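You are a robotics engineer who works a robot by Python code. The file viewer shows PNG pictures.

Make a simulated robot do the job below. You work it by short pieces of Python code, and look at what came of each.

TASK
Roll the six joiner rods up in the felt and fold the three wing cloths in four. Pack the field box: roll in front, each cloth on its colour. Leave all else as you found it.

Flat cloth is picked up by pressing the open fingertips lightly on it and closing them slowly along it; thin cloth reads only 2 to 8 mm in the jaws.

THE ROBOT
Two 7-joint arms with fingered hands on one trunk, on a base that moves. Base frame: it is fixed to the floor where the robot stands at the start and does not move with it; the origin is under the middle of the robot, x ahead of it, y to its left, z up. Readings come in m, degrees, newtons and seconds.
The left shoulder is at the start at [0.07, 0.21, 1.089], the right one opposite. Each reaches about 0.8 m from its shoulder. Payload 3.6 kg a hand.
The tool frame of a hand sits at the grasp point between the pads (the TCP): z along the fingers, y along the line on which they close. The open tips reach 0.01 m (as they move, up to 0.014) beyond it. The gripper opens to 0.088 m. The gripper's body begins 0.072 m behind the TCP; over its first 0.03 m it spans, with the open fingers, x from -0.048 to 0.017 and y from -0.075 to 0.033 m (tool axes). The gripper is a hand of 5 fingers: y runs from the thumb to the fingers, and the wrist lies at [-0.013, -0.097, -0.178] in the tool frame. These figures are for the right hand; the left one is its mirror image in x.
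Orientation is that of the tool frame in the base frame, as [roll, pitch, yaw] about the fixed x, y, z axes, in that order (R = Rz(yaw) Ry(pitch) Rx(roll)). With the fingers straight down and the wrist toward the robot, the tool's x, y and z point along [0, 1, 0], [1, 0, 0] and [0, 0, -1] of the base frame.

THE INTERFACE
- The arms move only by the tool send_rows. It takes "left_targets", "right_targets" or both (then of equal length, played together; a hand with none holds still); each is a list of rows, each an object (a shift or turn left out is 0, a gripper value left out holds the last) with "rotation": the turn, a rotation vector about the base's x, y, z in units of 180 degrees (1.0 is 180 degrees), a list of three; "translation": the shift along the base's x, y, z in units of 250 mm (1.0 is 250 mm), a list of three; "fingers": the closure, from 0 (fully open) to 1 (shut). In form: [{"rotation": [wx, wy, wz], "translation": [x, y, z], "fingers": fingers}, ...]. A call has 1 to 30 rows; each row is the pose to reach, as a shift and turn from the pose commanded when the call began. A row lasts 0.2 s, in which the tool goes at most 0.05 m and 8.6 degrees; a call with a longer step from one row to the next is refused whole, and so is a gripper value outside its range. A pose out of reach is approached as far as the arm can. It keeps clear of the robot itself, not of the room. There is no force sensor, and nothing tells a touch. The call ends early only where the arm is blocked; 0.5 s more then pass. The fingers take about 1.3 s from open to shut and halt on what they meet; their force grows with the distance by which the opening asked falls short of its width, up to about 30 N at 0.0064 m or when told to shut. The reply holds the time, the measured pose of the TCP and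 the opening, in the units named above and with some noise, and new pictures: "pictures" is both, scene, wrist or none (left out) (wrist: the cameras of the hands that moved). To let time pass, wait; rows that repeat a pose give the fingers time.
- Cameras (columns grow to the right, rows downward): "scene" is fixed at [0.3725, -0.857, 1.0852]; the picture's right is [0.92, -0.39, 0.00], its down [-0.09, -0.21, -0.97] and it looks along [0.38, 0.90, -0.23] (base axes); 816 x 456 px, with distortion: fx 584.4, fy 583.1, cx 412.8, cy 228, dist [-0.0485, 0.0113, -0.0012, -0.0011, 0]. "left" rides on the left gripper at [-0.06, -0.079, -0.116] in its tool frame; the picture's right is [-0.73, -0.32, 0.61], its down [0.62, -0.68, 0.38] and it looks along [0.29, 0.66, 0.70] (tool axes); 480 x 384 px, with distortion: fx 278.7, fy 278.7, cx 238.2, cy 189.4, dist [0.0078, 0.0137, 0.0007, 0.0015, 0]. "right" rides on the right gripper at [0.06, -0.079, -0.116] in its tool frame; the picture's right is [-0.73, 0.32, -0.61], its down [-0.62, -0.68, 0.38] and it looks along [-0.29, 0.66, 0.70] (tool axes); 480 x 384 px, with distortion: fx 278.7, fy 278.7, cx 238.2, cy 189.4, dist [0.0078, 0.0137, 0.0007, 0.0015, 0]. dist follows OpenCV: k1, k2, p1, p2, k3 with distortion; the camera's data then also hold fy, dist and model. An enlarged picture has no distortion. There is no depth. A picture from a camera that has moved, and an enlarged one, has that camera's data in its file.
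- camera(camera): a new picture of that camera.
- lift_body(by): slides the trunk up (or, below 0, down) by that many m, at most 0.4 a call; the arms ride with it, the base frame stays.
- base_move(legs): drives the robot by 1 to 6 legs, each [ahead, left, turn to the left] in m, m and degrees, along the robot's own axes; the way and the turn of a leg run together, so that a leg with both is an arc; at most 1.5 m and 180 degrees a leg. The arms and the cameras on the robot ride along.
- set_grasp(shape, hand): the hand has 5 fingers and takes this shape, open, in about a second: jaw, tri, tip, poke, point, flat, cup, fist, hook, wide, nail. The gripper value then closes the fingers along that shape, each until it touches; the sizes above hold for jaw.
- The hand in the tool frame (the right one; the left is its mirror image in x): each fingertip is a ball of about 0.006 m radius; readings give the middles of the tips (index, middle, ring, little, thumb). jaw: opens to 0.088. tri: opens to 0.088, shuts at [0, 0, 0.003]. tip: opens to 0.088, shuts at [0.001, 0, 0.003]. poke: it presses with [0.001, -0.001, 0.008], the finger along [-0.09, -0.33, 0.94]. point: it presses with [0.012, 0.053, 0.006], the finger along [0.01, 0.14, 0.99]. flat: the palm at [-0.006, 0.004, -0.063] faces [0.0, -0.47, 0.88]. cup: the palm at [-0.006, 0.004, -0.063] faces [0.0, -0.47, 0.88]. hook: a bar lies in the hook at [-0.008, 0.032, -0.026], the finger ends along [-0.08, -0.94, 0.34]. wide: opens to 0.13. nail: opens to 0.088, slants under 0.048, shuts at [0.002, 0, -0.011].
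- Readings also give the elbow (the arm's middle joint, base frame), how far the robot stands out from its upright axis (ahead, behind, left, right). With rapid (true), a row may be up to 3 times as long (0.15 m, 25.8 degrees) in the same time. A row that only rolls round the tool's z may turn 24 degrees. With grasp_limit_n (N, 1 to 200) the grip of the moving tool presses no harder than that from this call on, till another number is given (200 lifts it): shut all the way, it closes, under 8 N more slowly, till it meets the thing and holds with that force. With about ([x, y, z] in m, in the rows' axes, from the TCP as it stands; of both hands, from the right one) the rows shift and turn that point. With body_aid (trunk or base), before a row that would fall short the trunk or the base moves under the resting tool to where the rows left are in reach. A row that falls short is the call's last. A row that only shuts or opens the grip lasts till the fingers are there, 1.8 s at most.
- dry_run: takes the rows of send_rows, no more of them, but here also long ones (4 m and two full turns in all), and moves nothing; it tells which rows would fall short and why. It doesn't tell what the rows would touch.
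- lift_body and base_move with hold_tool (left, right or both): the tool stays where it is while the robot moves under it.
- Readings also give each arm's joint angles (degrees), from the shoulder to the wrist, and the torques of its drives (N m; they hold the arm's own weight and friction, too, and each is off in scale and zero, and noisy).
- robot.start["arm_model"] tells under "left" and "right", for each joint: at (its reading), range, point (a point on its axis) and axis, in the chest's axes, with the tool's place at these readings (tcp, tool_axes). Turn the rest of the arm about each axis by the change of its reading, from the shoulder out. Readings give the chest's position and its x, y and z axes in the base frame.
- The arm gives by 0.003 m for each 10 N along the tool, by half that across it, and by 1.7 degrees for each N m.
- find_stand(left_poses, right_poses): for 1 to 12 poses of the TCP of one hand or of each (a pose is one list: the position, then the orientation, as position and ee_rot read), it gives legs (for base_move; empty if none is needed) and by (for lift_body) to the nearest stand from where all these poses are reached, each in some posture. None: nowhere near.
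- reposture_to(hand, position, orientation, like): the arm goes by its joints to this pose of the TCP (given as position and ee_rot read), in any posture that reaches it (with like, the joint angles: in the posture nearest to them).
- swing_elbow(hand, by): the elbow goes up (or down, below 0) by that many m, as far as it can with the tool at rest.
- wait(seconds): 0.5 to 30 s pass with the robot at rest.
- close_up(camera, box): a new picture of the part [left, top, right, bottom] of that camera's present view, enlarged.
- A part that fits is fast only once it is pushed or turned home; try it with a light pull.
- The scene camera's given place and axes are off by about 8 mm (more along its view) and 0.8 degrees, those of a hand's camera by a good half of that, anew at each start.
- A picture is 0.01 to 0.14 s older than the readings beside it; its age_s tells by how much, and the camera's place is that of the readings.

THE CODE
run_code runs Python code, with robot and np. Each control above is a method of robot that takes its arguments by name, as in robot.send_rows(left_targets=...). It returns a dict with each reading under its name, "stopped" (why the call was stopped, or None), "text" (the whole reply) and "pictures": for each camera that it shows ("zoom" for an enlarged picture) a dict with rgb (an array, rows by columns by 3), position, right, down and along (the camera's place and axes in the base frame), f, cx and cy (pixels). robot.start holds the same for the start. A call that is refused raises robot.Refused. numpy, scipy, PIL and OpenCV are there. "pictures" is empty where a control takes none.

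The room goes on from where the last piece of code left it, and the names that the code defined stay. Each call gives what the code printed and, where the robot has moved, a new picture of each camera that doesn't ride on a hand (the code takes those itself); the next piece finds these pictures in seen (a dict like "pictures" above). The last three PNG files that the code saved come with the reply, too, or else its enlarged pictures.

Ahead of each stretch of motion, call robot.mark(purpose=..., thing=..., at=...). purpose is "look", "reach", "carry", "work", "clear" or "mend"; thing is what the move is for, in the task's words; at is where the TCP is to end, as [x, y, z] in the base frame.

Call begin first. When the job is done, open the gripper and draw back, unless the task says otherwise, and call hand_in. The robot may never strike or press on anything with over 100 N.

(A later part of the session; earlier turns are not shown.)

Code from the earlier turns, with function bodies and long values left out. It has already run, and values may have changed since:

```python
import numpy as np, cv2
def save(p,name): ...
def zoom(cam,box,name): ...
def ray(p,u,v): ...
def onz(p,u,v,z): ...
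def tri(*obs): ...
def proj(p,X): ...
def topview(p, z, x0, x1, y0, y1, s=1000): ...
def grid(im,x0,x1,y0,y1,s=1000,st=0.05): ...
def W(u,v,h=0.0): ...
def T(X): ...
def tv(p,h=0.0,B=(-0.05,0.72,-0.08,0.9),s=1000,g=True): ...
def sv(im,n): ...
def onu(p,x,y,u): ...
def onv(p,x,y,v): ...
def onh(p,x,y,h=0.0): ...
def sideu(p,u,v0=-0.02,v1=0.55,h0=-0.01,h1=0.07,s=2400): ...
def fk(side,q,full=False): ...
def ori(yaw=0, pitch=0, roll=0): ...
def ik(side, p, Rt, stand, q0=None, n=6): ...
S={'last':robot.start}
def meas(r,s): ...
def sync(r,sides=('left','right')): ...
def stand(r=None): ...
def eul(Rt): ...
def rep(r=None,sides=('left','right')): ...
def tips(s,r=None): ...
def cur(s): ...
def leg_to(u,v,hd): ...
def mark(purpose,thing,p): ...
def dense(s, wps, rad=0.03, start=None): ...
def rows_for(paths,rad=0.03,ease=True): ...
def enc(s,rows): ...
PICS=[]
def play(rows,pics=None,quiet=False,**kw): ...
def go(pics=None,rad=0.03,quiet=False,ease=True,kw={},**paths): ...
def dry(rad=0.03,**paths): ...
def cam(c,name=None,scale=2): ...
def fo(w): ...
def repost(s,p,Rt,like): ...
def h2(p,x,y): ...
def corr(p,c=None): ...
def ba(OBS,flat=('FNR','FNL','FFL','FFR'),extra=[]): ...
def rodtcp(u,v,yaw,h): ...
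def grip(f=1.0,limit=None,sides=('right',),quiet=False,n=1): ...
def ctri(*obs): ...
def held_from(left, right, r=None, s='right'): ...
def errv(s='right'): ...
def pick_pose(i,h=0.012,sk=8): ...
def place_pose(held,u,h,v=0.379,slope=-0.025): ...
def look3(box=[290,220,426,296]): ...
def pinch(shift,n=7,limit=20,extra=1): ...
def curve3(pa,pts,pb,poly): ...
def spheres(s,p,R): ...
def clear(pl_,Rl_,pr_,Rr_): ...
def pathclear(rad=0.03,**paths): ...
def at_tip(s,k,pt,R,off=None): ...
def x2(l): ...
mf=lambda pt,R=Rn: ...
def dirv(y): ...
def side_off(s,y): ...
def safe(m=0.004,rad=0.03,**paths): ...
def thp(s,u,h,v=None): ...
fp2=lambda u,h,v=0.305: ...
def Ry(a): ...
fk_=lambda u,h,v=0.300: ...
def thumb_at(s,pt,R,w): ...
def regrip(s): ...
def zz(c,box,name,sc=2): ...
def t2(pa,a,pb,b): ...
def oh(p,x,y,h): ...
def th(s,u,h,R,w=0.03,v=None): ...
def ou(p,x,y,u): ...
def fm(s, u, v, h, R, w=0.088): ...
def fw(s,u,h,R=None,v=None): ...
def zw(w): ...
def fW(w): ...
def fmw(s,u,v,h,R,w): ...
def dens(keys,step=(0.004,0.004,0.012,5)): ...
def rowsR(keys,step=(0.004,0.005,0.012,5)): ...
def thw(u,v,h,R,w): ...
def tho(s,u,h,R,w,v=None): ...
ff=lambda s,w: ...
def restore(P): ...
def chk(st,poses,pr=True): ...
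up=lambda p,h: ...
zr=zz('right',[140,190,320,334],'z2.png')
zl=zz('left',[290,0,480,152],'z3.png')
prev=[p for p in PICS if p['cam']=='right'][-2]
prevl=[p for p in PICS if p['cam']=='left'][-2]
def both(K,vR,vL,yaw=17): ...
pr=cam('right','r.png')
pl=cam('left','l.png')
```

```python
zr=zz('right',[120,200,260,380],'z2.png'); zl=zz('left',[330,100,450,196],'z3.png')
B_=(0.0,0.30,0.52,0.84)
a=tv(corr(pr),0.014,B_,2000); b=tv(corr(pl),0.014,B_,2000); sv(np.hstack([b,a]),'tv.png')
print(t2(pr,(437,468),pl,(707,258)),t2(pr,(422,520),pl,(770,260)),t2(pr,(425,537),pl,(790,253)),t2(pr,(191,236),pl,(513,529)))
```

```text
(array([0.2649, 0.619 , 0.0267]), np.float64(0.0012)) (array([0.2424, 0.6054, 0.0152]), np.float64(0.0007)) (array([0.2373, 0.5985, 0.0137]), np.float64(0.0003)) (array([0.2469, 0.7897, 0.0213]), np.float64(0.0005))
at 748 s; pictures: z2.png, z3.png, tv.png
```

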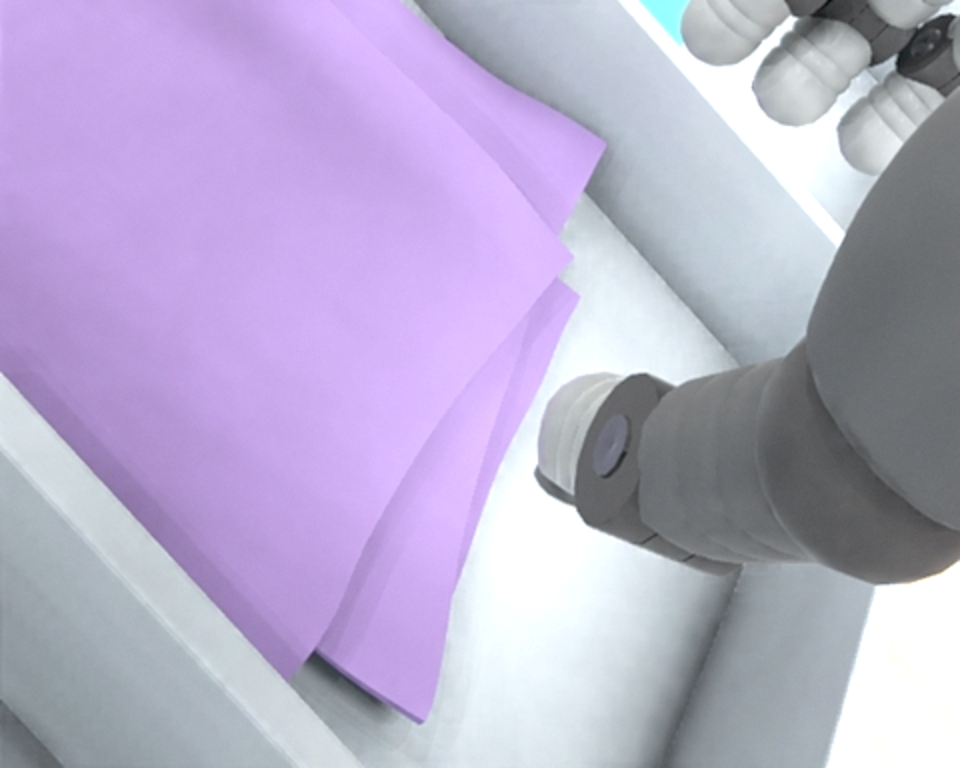

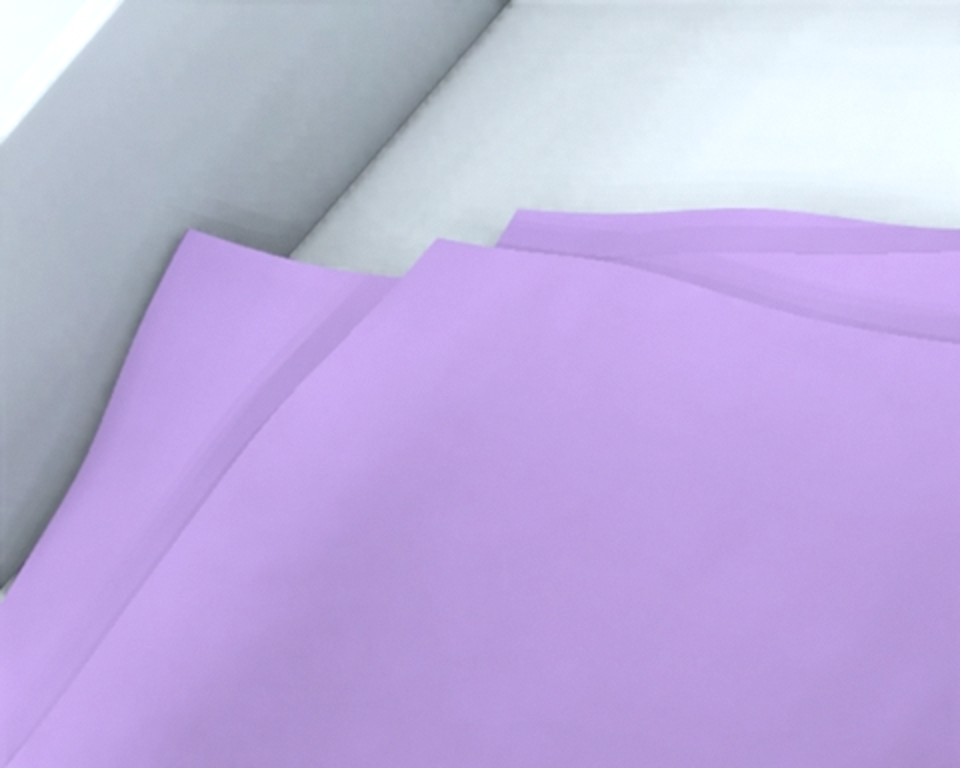

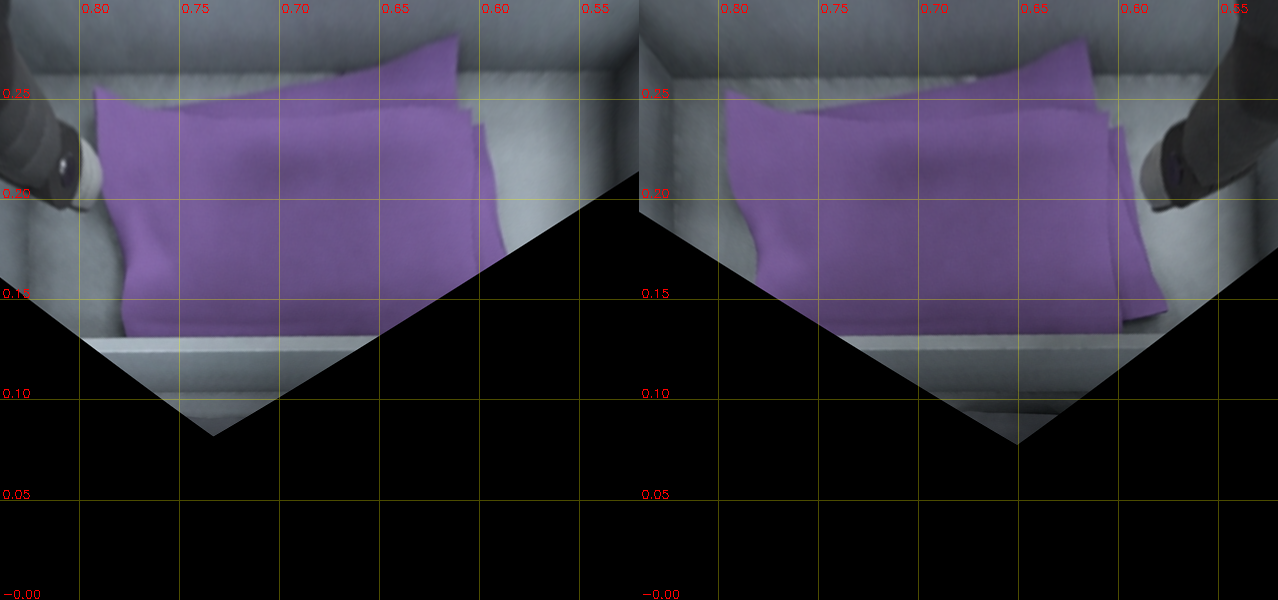

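```python
mark('reach','orange wing cloth',(0.34,0.21,0.008))
r=robot.base_move(legs=[leg_to(-0.28,0.25,0)]); sync(r); rep(r)
pr=cam('right','r.png');pl=cam('left','l.png')
B_=(0.26,0.62,0.12,0.54)
a=tv(corr(pr),0.002,B_,1800); b=tv(corr(pl),0.002,B_,1800); sv(np.hstack([b,a]),'tv.png')
```

```text
t 751.1 stopped None stand [-0.279  0.247 -0.5    1.243]
  left at [0.1905 0.4016 0.1264] [-18.  -14.8   0.3] err [0. 0. 0.] w 0.0424 q [60, 62, -89, 130, 13, -54, 73]
  right at [0.189  0.2656 0.1242] [ 16.  -14.9   0.1] err [0. 0. 0.] w 0.044 q [83, 23, -113, 119, 17, -74, 102]
at 751 s; pictures: scene, r.png, l.png, tv.png
```

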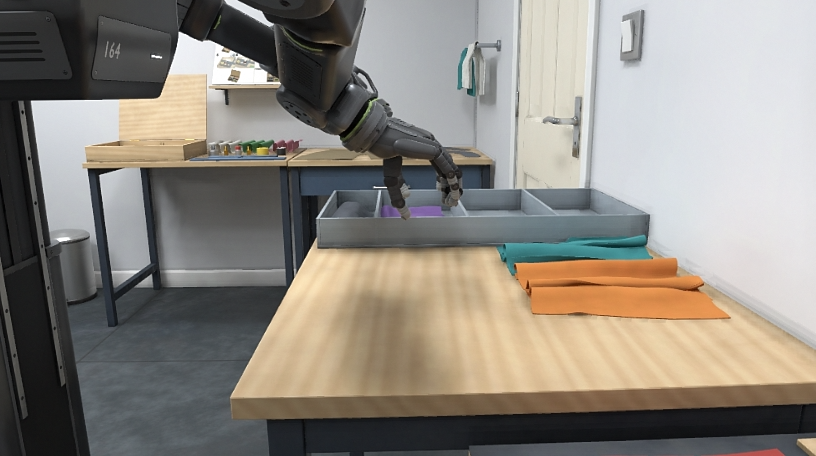

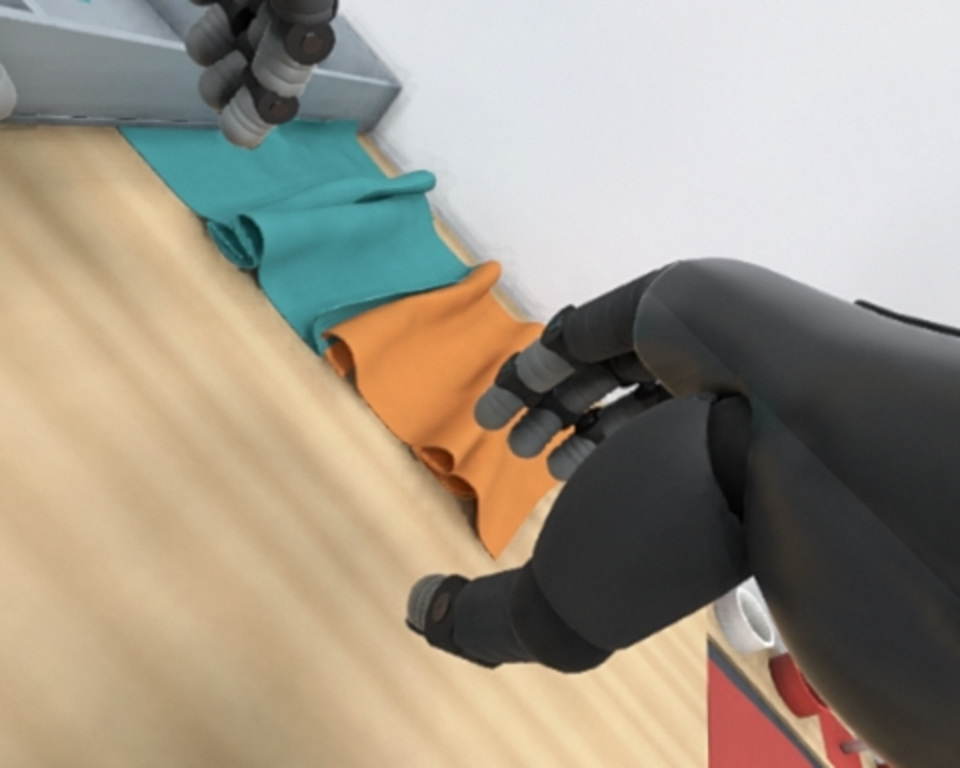

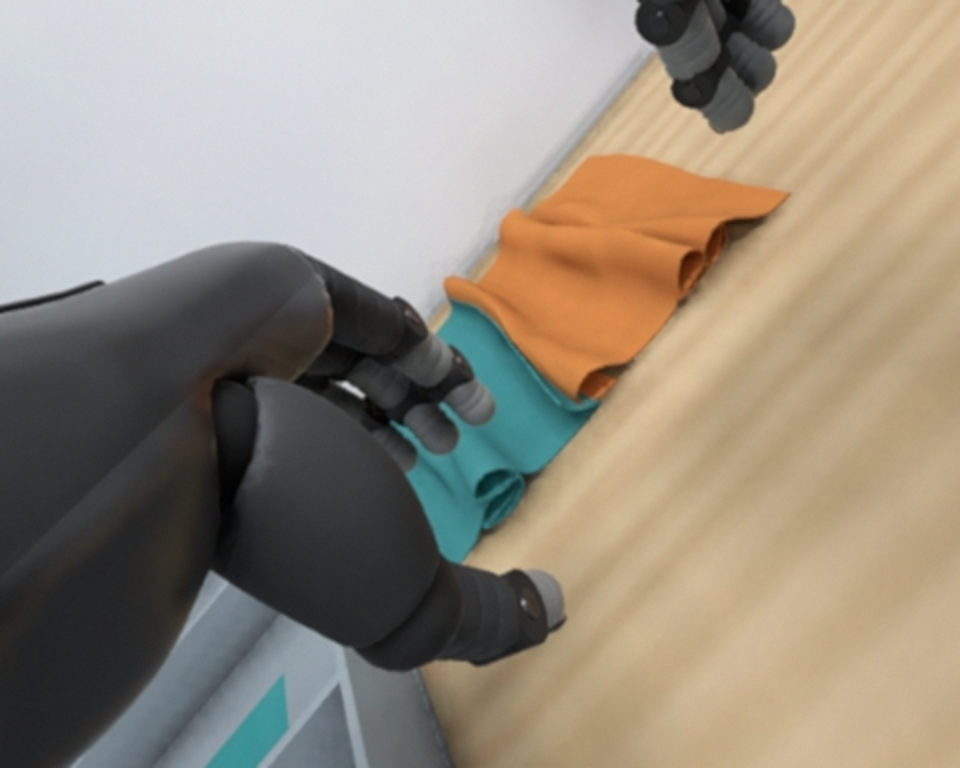

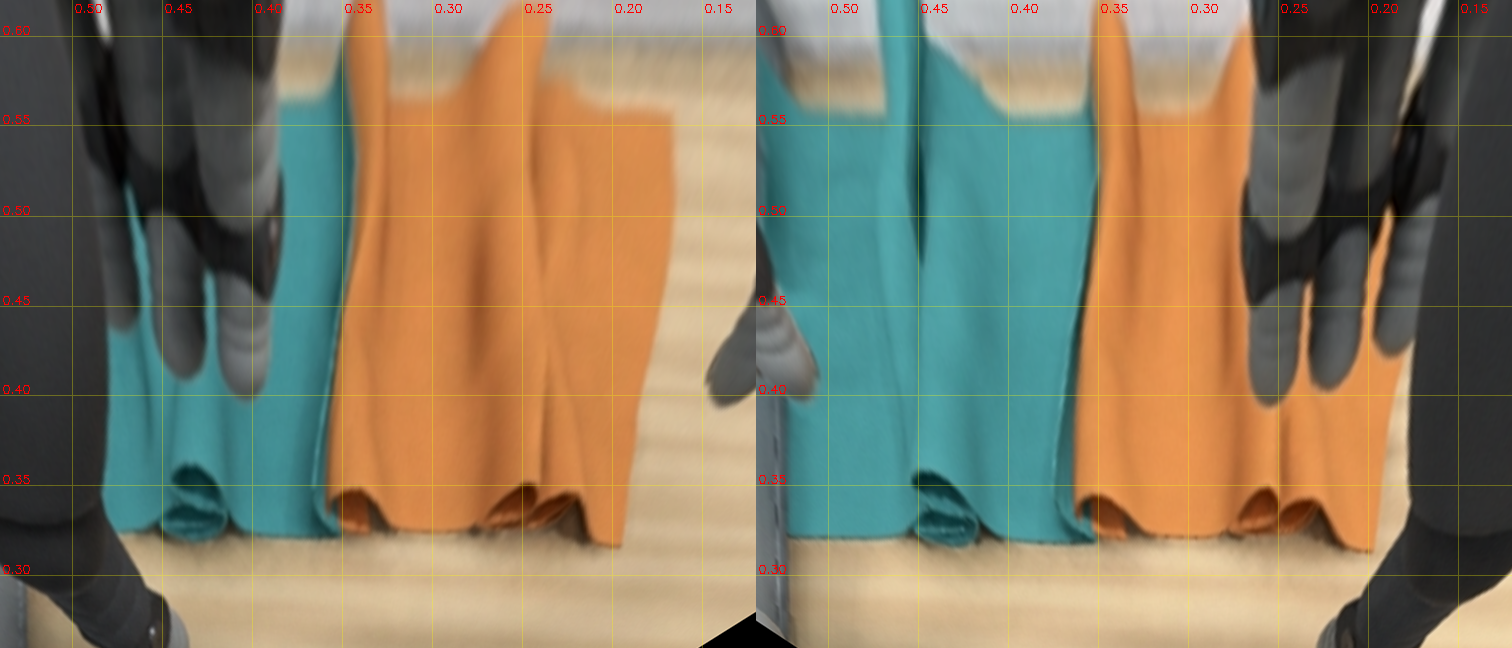

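```python
zr=zz('right',[140,140,265,290],'z1.png'); zl=zz('left',[230,85,405,275],'z2.png'); zs=zz('scene',[485,235,595,325],'z3.png')
```

```text
at 751 s; pictures: z1.png, z2.png, z3.png
```

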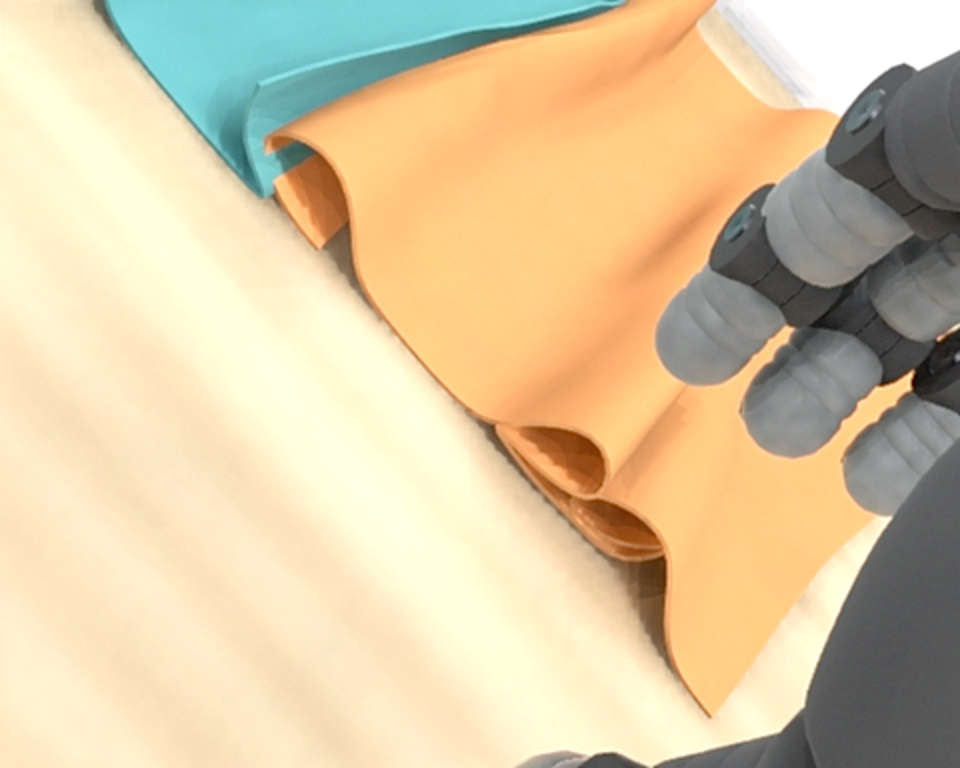

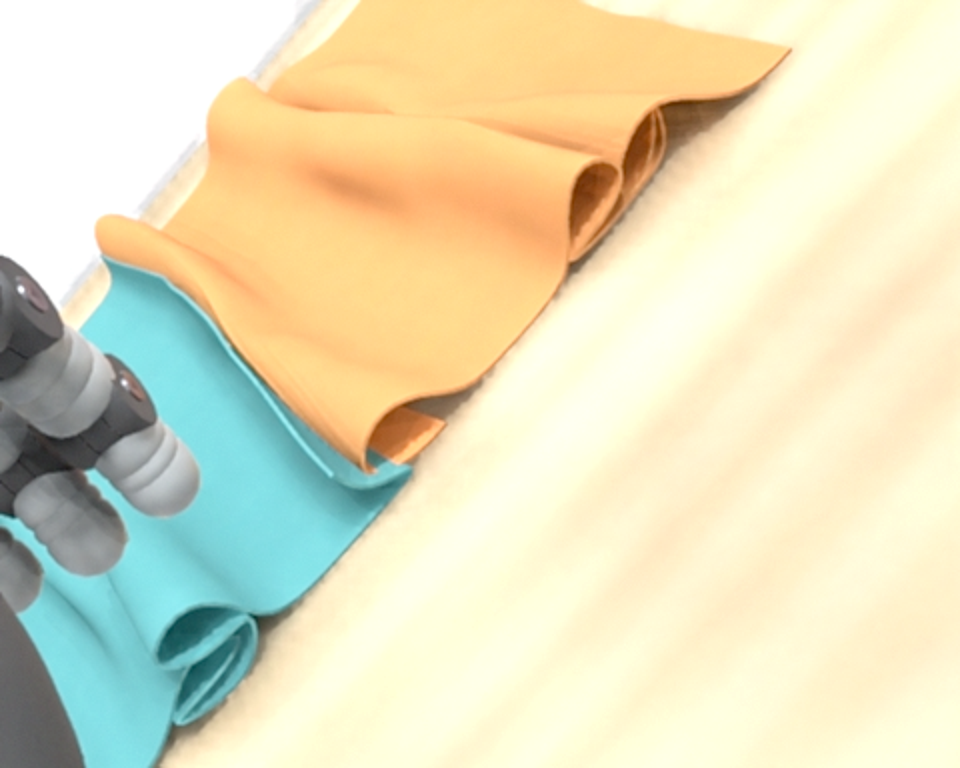

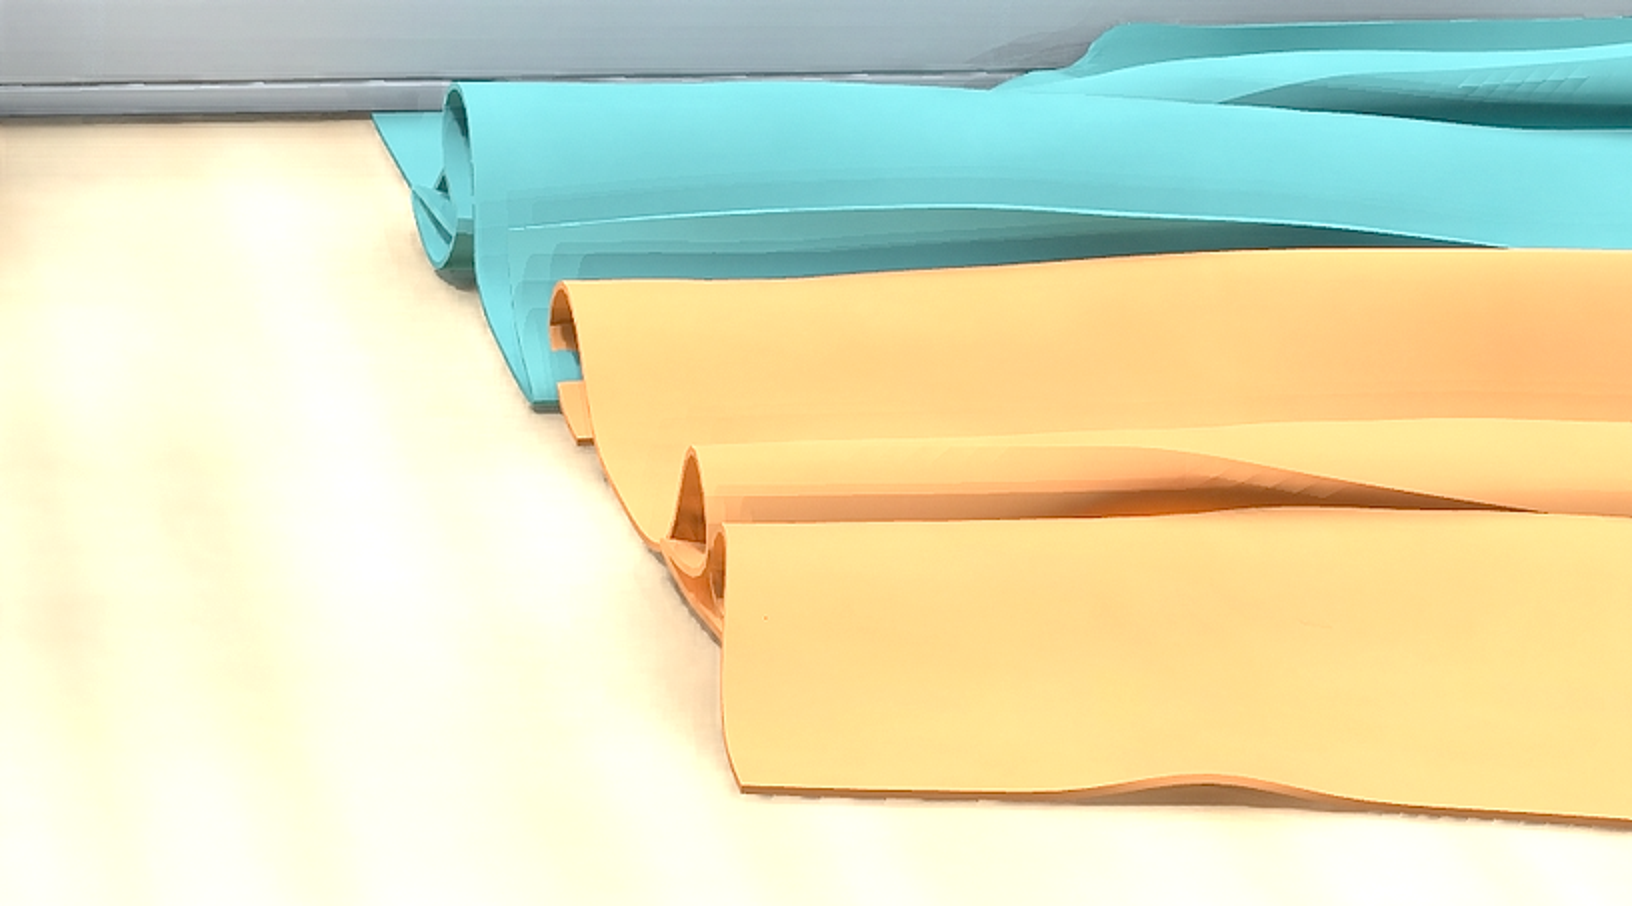

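```python
for n,a,b in [('R corner',(710,717),(791,49)),('L corner',(319,248),(446,424)),('teal corner',(259,82),(332,476)),('teal bend',(265,196),(411,470)),('loop3 left',(267,148),(367,470)),('loop3 top',(322,148),(385,415))]:
    print(n,t2(zr,a,zl,b))
prof=[(710,717),(675,665),(665,600),(664,550),(635,515),(595,497),(608,470),(590,437),(540,425),(495,420),(440,380),(385,320),(355,265),(350,205),(322,148),(290,134),(267,148),(275,182),(319,248)]
print(np.array([ou(zr,x,y,0.321) for x,y in prof]))
prof=[(791,49),(750,88),(700,100),(660,105),(632,135),(622,170),(600,158),(575,180),(568,260),(530,325),(480,378),(430,395),(385,415),(367,470)]
print(np.array([ou(zl,x,y,0.323) for x,y in prof]))
```

```text
R corner (array([0.3132, 0.1968, 0.003 ]), np.float64(0.0015))
L corner (array([3.245e-01, 3.342e-01, 1.000e-04]), np.float64(0.001))
teal corner (array([0.3189, 0.3673, 0.0237]), np.float64(0.0012))
teal bend (array([3.228e-01, 3.509e-01, 2.000e-04]), np.float64(0.0013))
loop3 left (array([0.3283, 0.3589, 0.0066]), np.float64(0.0032))
loop3 top (array([0.3117, 0.3462, 0.0296]), np.float64(0.0005))
[[ 0.321   0.1934 -0.005 ]
 [ 0.321   0.2083 -0.0023]
 [ 0.321   0.2224  0.0085]
 [ 0.321   0.232   0.0179]
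 [ 0.321   0.2422  0.0184]
 [ 0.321   0.2508  0.0134]
 [ 0.321   0.2539  0.0212]
 [ 0.321   0.2622  0.0236]
 [ 0.321   0.2712  0.0155]
 [ 0.321   0.2784  0.0069]
 [ 0.321   0.2934  0.0028]
 [ 0.321   0.3118  0.0026]
 [ 0.321   0.3253  0.0069]
 [ 0.321   0.3353  0.0172]
 [ 0.321   0.3483  0.022 ]
 [ 0.321   0.3555  0.018 ]
 [ 0.321   0.3573  0.0106]
 [ 0.321   0.351   0.0058]
 [ 0.321   0.3337  0.0024]]
[[ 0.323   0.1897 -0.0048]
 [ 0.323   0.206  -0.0027]
 [ 0.323   0.2204  0.0084]
 [ 0.323   0.2308  0.0181]
 [ 0.323   0.2421  0.0187]
 [ 0.323   0.2501  0.0134]
 [ 0.323   0.2532  0.022 ]
 [ 0.323   0.2624  0.0236]
 [ 0.323   0.2776  0.0071]
 [ 0.323   0.2978  0.0022]
 [ 0.323   0.3184  0.0036]
 [ 0.323   0.332   0.0134]
 [ 0.323   0.3447  0.0209]
 [ 0.323   0.3593  0.0131]]
at 751 s; pictures: none, as the robot has not moved
```

```python
RRp=ori(-3,0,0); wR=0.058; RLp=ori(-82,0,0); wL=0.042
pRp=np.array([0.358,0.2045,0]); pLp=np.array([0.339,0.314,0])
print(clear(up(pLp,0.008),RLp,up(pRp,0.008),RRp))
P=dict(right=[((0.31,0.215,0.075),ori(3,-5,0),fo(wR)),(up(pRp,0.035),RRp,None),(up(pRp,0.016),None,None,0.015),(up(pRp,0.0085),None,None,0.006)],
       left=[((0.30,0.35,0.085),ori(-65,-4,0),fo(wL)),(up(pLp,0.045),RLp,None),(up(pLp,0.018),None,None,0.015),(up(pLp,0.009),None,None,0.006)])
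safe(rad=0.015,**P); r=dry(0.015,**P); assert 'every row' in r['text']
go(rad=0.015,**P); print(tips('right'),tips('left'))
zr=zz('right',[130,110,370,350],'z1.png'); zl=zz('left',[130,130,350,350],'z2.png'); zs=zz('scene',[480,225,640,325],'z3.png')
```

```text
(np.float64(0.046), (np.int64(5), np.int64(0)))
clear 0.033
13 rows: every row is in reach
left fingertips at the last pose, as now bent (base frame): [[0.824, -0.219, 0.825], [0.838, -0.223, 0.825], [0.851, -0.227, 0.829], [0.863, -0.231, 0.839], [0.842, -0.165, 0.827]]
right fingertips at the last pose, as now bent (base frame): [[0.839, -0.31, 0.827], [0.834, -0.323, 0.827], [0.829, -0.336, 0.829], [0.824, -0.348, 0.84], [0.785, -0.292, 0.828]]
t 754.3 stopped None stand [-0.279  0.247 -0.5    1.244]
  right at [0.3581 0.2046 0.0084] [-2.7 -0.4  0.2] err [ 0.1  0.1 -0.1] w 0.0564 q [74, 10, -111, 60, 44, -47, 82]
  left at [0.3405 0.3136 0.0102] [-81.8  -0.1  -0.1] err [ 1.5 -0.4  1.2] w 0.0423 q [67, 8, -91, 25, 124, -56, -83]
[[0.3935 0.208  0.0062]
 [0.3923 0.1938 0.0055]
 [0.3916 0.1796 0.0076]
 [0.3908 0.1681 0.0185]
 [0.3231 0.206  0.006 ]] [[0.3396 0.2854 0.0065]
 [0.3543 0.2887 0.0059]
 [0.3668 0.2902 0.0099]
 [0.3804 0.2899 0.0204]
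 [0.3366 0.3414 0.0084]]
at 756 s; pictures: scene, z1.png, z2.png, z3.png
```

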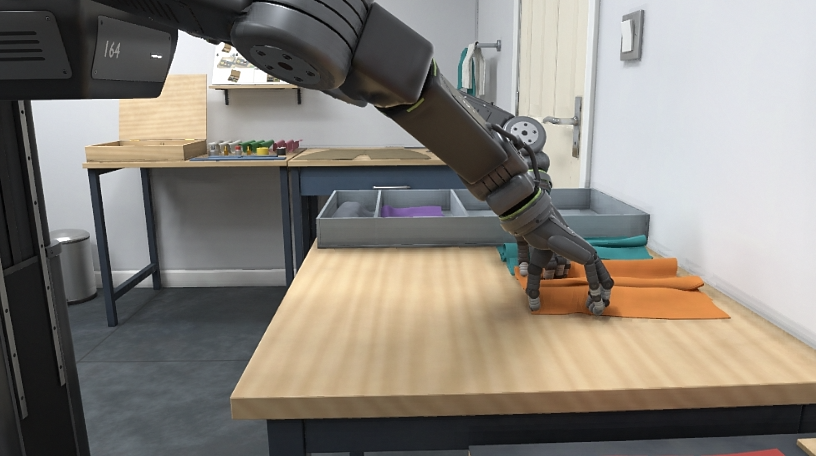

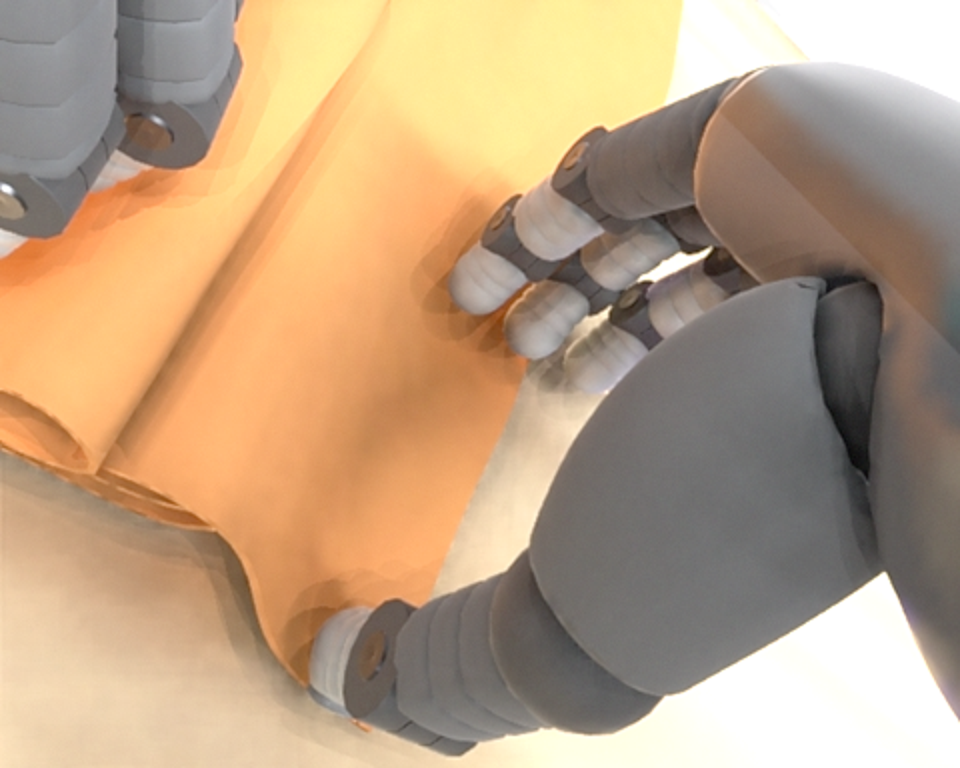

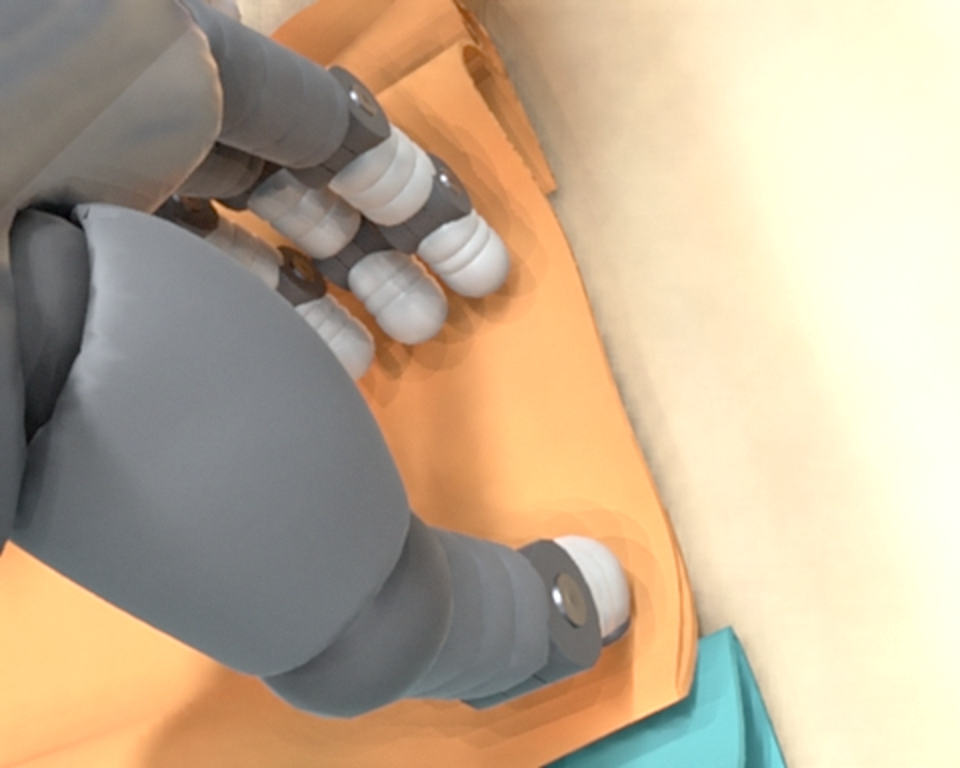

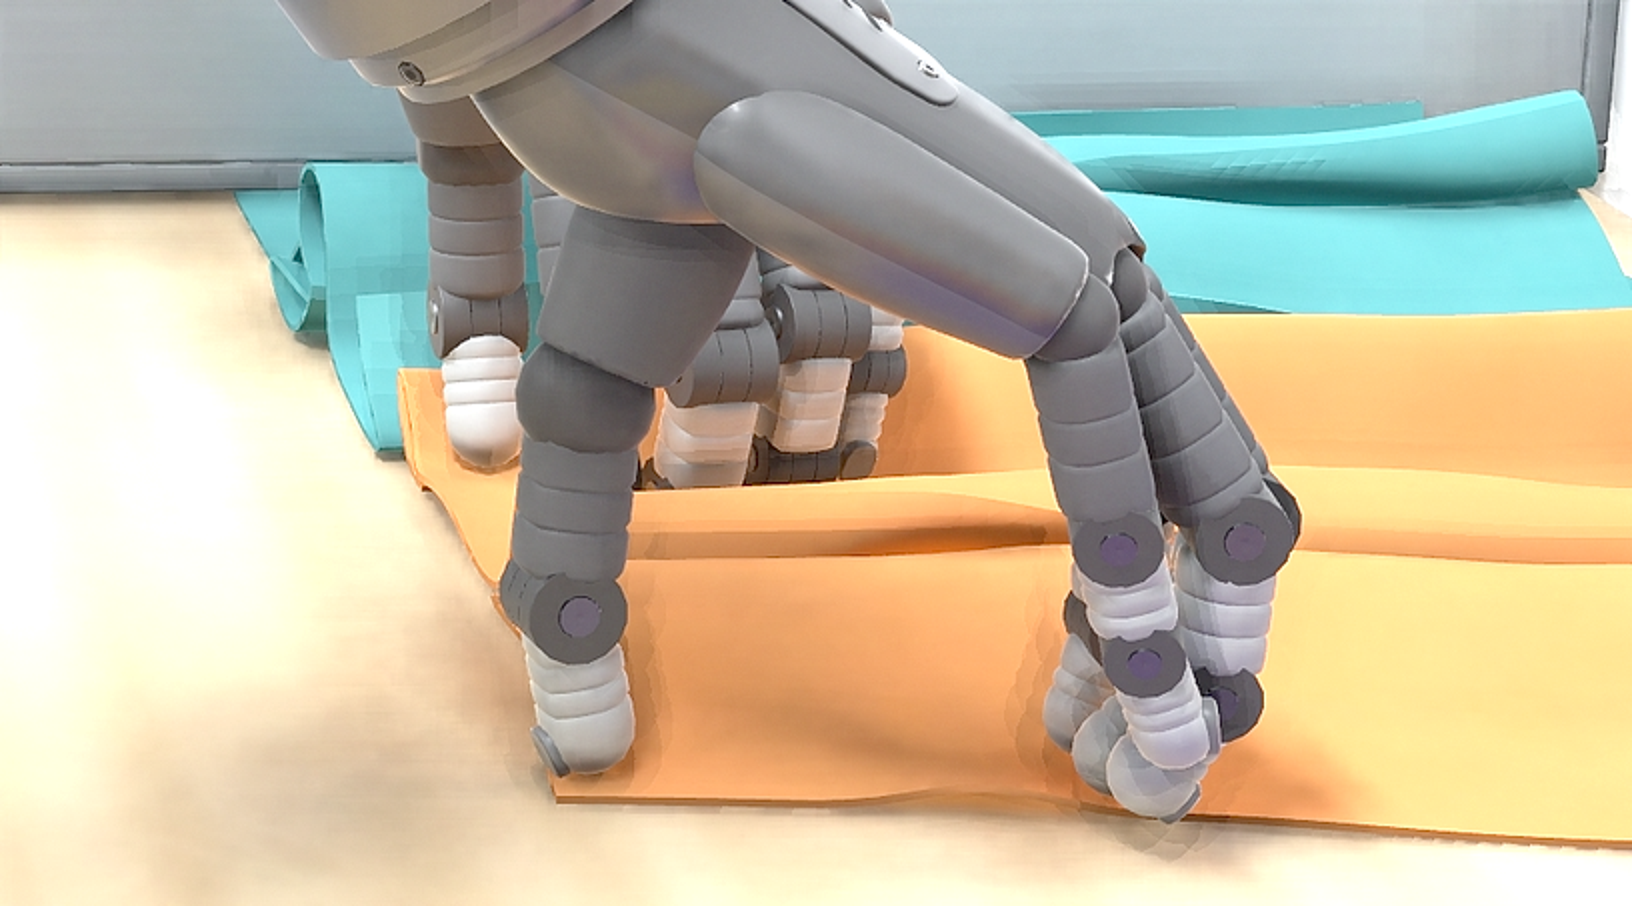

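```python
rows={'left':[],'right':[]}
n=10
for i in range(n+1):
    t=i/n
    rows['right'].append((up(pRp,0.0066),RRp,fo(wR*(1-t))))
    rows['left'].append((up(pLp+dirv(-82)*0.012*t,0.008),RLp,fo(wL*(1-t))))
for s in rows: rows[s].append(rows[s][-1])
play(rows,grasp_limit_n=16)
print(S['last']['left_fingertips'],S['last']['right_fingertips'])
zr=zz('right',[130,110,370,350],'z1.png'); zl=zz('left',[130,130,350,350],'z2.png'); zs=zz('scene',[480,225,640,325],'z3.png')
```

```text
t 760.2 stopped None stand [-0.279  0.247 -0.5    1.243]
  left at [0.3407 0.3012 0.0095] [-81.8  -0.2  -0.1] err [ 0.1 -0.9  1.5] w 0.007 q [67, 4, -90, 20, 124, -57, -84]
  right at [0.3576 0.2045 0.0106] [-2.7 -0.2  0.3] err [-0.4  0.   4. ] w 0.0103 q [74, 10, -111, 59, 45, -47, 81]
[[-0.005, 0.0077, 0.0021], [0.0093, 0.0073, 0.001], [0.0239, 0.0051, 0.0002], [0.0358, 0.0064, -0.0095], [0.0007, -0.0025, -0.0011]] [[0.0052, 0.0123, 0.0035], [-0.0082, 0.0097, 0.0018], [-0.0226, 0.0082, -0.0006], [-0.0363, 0.01, -0.0092], [0.0016, -0.0002, -0.0004]]
at 760 s; pictures: scene, z1.png, z2.png, z3.png
```

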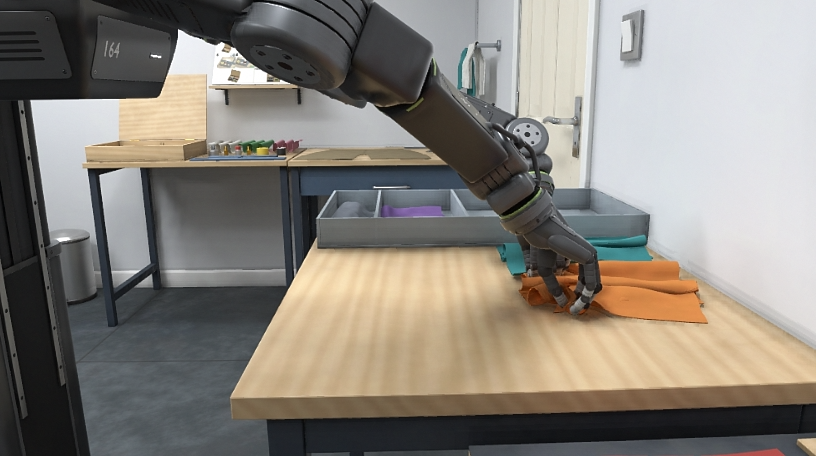

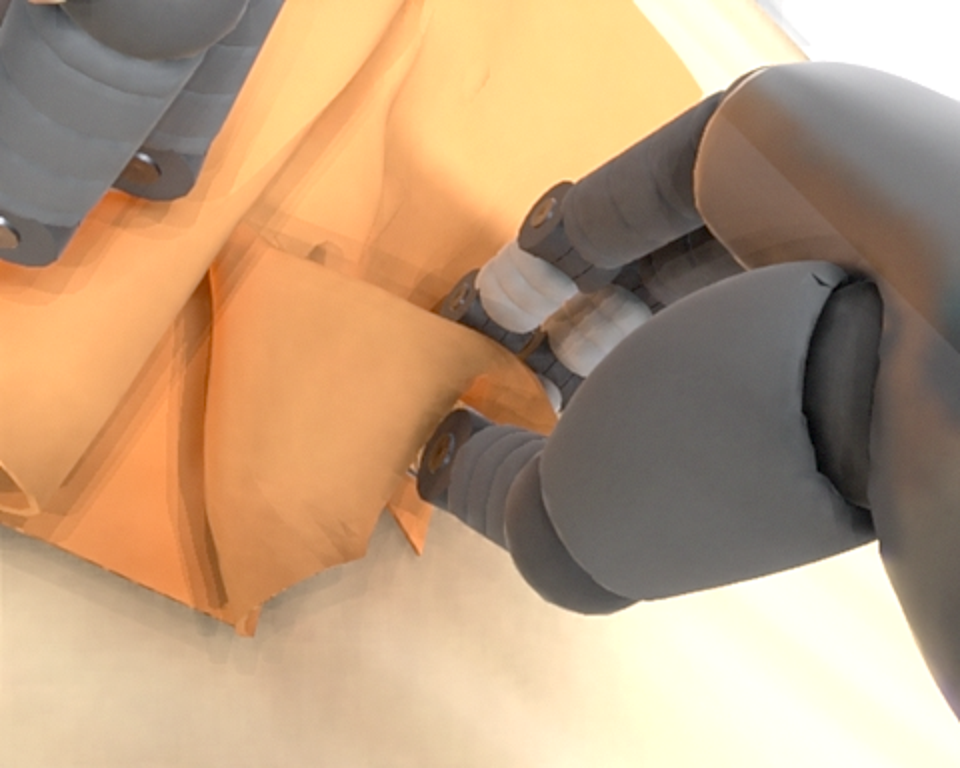

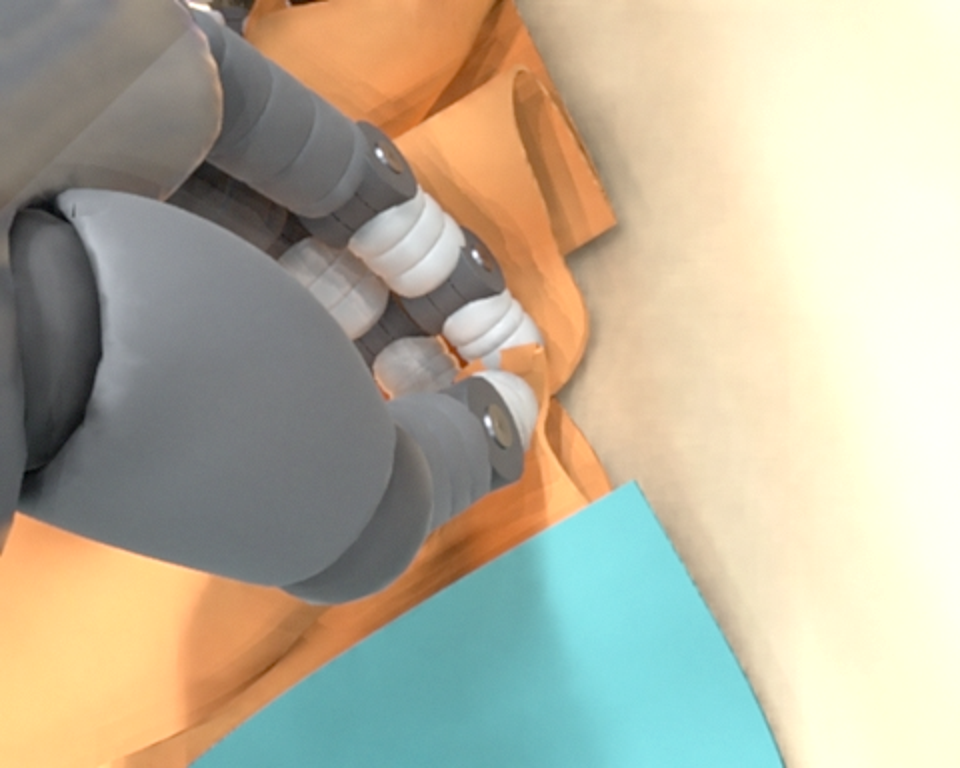

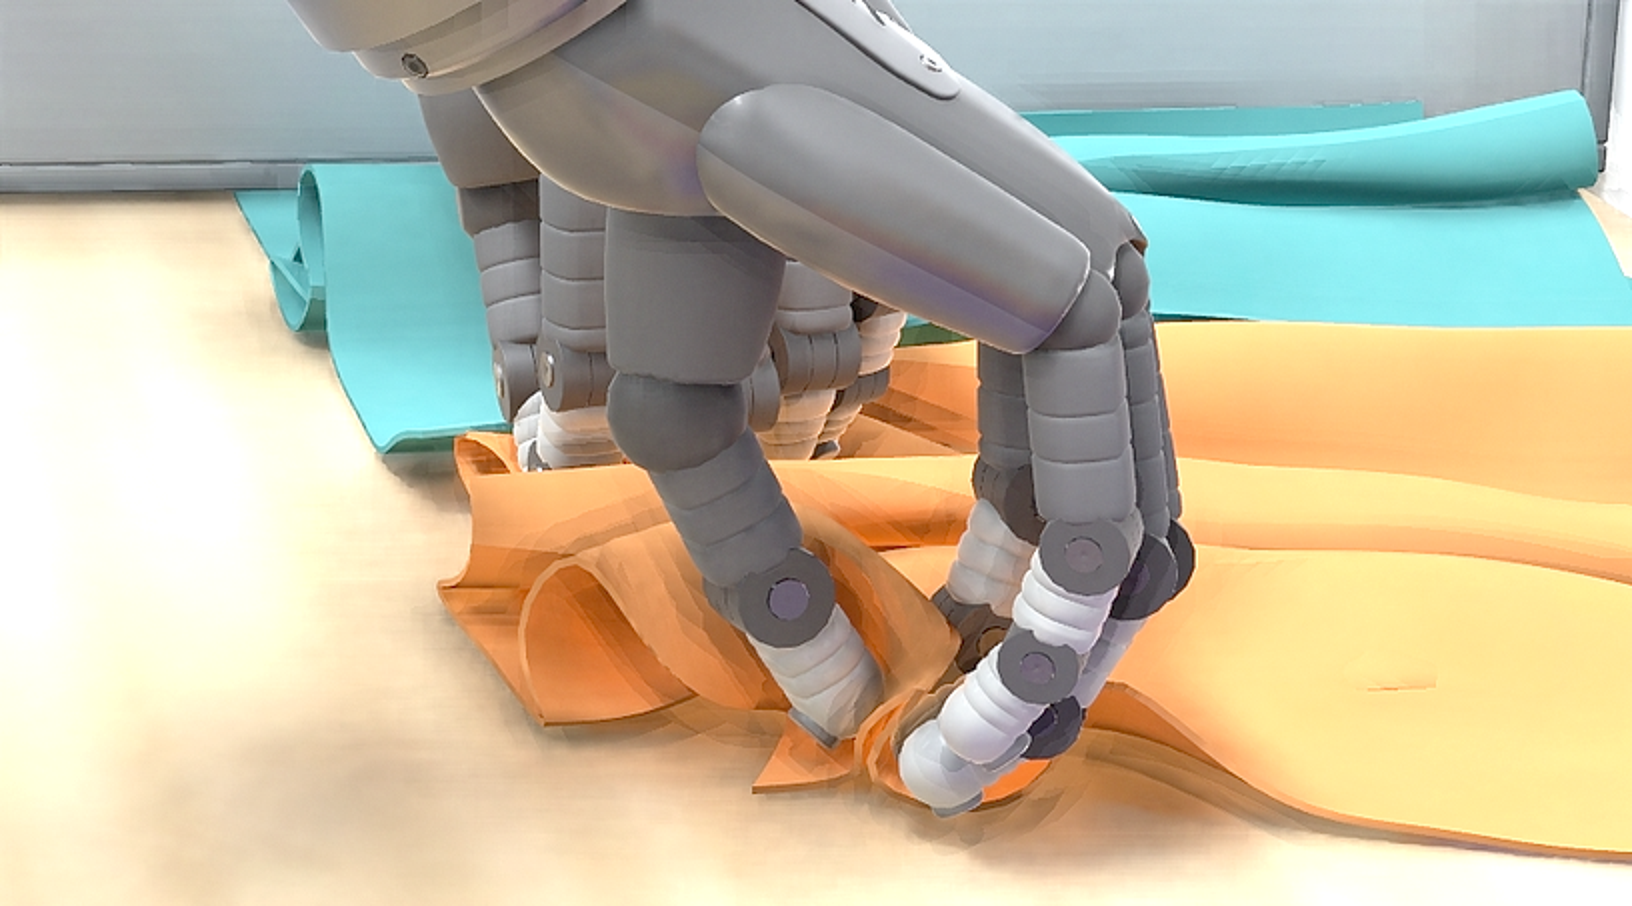

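```python
mark('work','orange wing cloth',(0.06,0.08,0.012))
P=dict(left=[((0.335,0.295,0.028),None,None,0.014),((0.27,0.275,0.13),ori(-78,0,0),None,0.03),((0.245,0.305,0.225),ori(-76,0,0),None,0.03)],
       right=[((0.352,0.197,0.028),None,None,0.014),((0.285,0.135,0.13),ori(10,-3,0),None,0.03),((0.26,0.10,0.225),ori(20,-5,0),None,0.03)])
safe(**P); r=dry(**P); assert 'every row' in r['text']; go(**P)
print(S['last']['left_fingertips'],S['last']['right_fingertips'])
pr=cam('right','r.png');pl=cam('left','l.png'); ps=cam('scene','s.png')
```

```text
clear 0.036
11 rows: every row is in reach
left fingertips at the last pose, as now bent (base frame): [[0.738, -0.174, 1.042], [0.752, -0.175, 1.043], [0.767, -0.173, 1.045], [0.778, -0.177, 1.055], [0.745, -0.164, 1.045]]
right fingertips at the last pose, as now bent (base frame): [[0.694, -0.359, 1.045], [0.692, -0.374, 1.045], [0.689, -0.387, 1.047], [0.689, -0.4, 1.057], [0.681, -0.361, 1.047]]
t 764.1 stopped None stand [-0.279  0.247 -0.5    1.243]
  left at [0.2446 0.3067 0.2245] [-76.1   0.1   0. ] err [-0.4  1.7 -0.5] w 0.0058 q [99, 39, -106, 96, 113, -45, -28]
  right at [0.26   0.0999 0.2271] [19.8 -4.9 -0. ] err [-0.  -0.1  2.1] w 0.0055 q [104, 51, -112, 115, 57, -49, 60]
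[[-0.0041, 0.0082, 0.0032], [0.0093, 0.0073, 0.001], [0.0227, 0.0021, 0.0001], [0.0349, 0.0043, -0.0105], [0.0002, -0.0016, 0.0]] [[0.0047, 0.0121, 0.0039], [-0.0093, 0.0082, 0.0024], [-0.0225, 0.0033, 0.0], [-0.0349, 0.0062, -0.0094], [0.0011, -0.0003, 0.0004]]
at 766 s; pictures: scene, r.png, l.png, s.png
```

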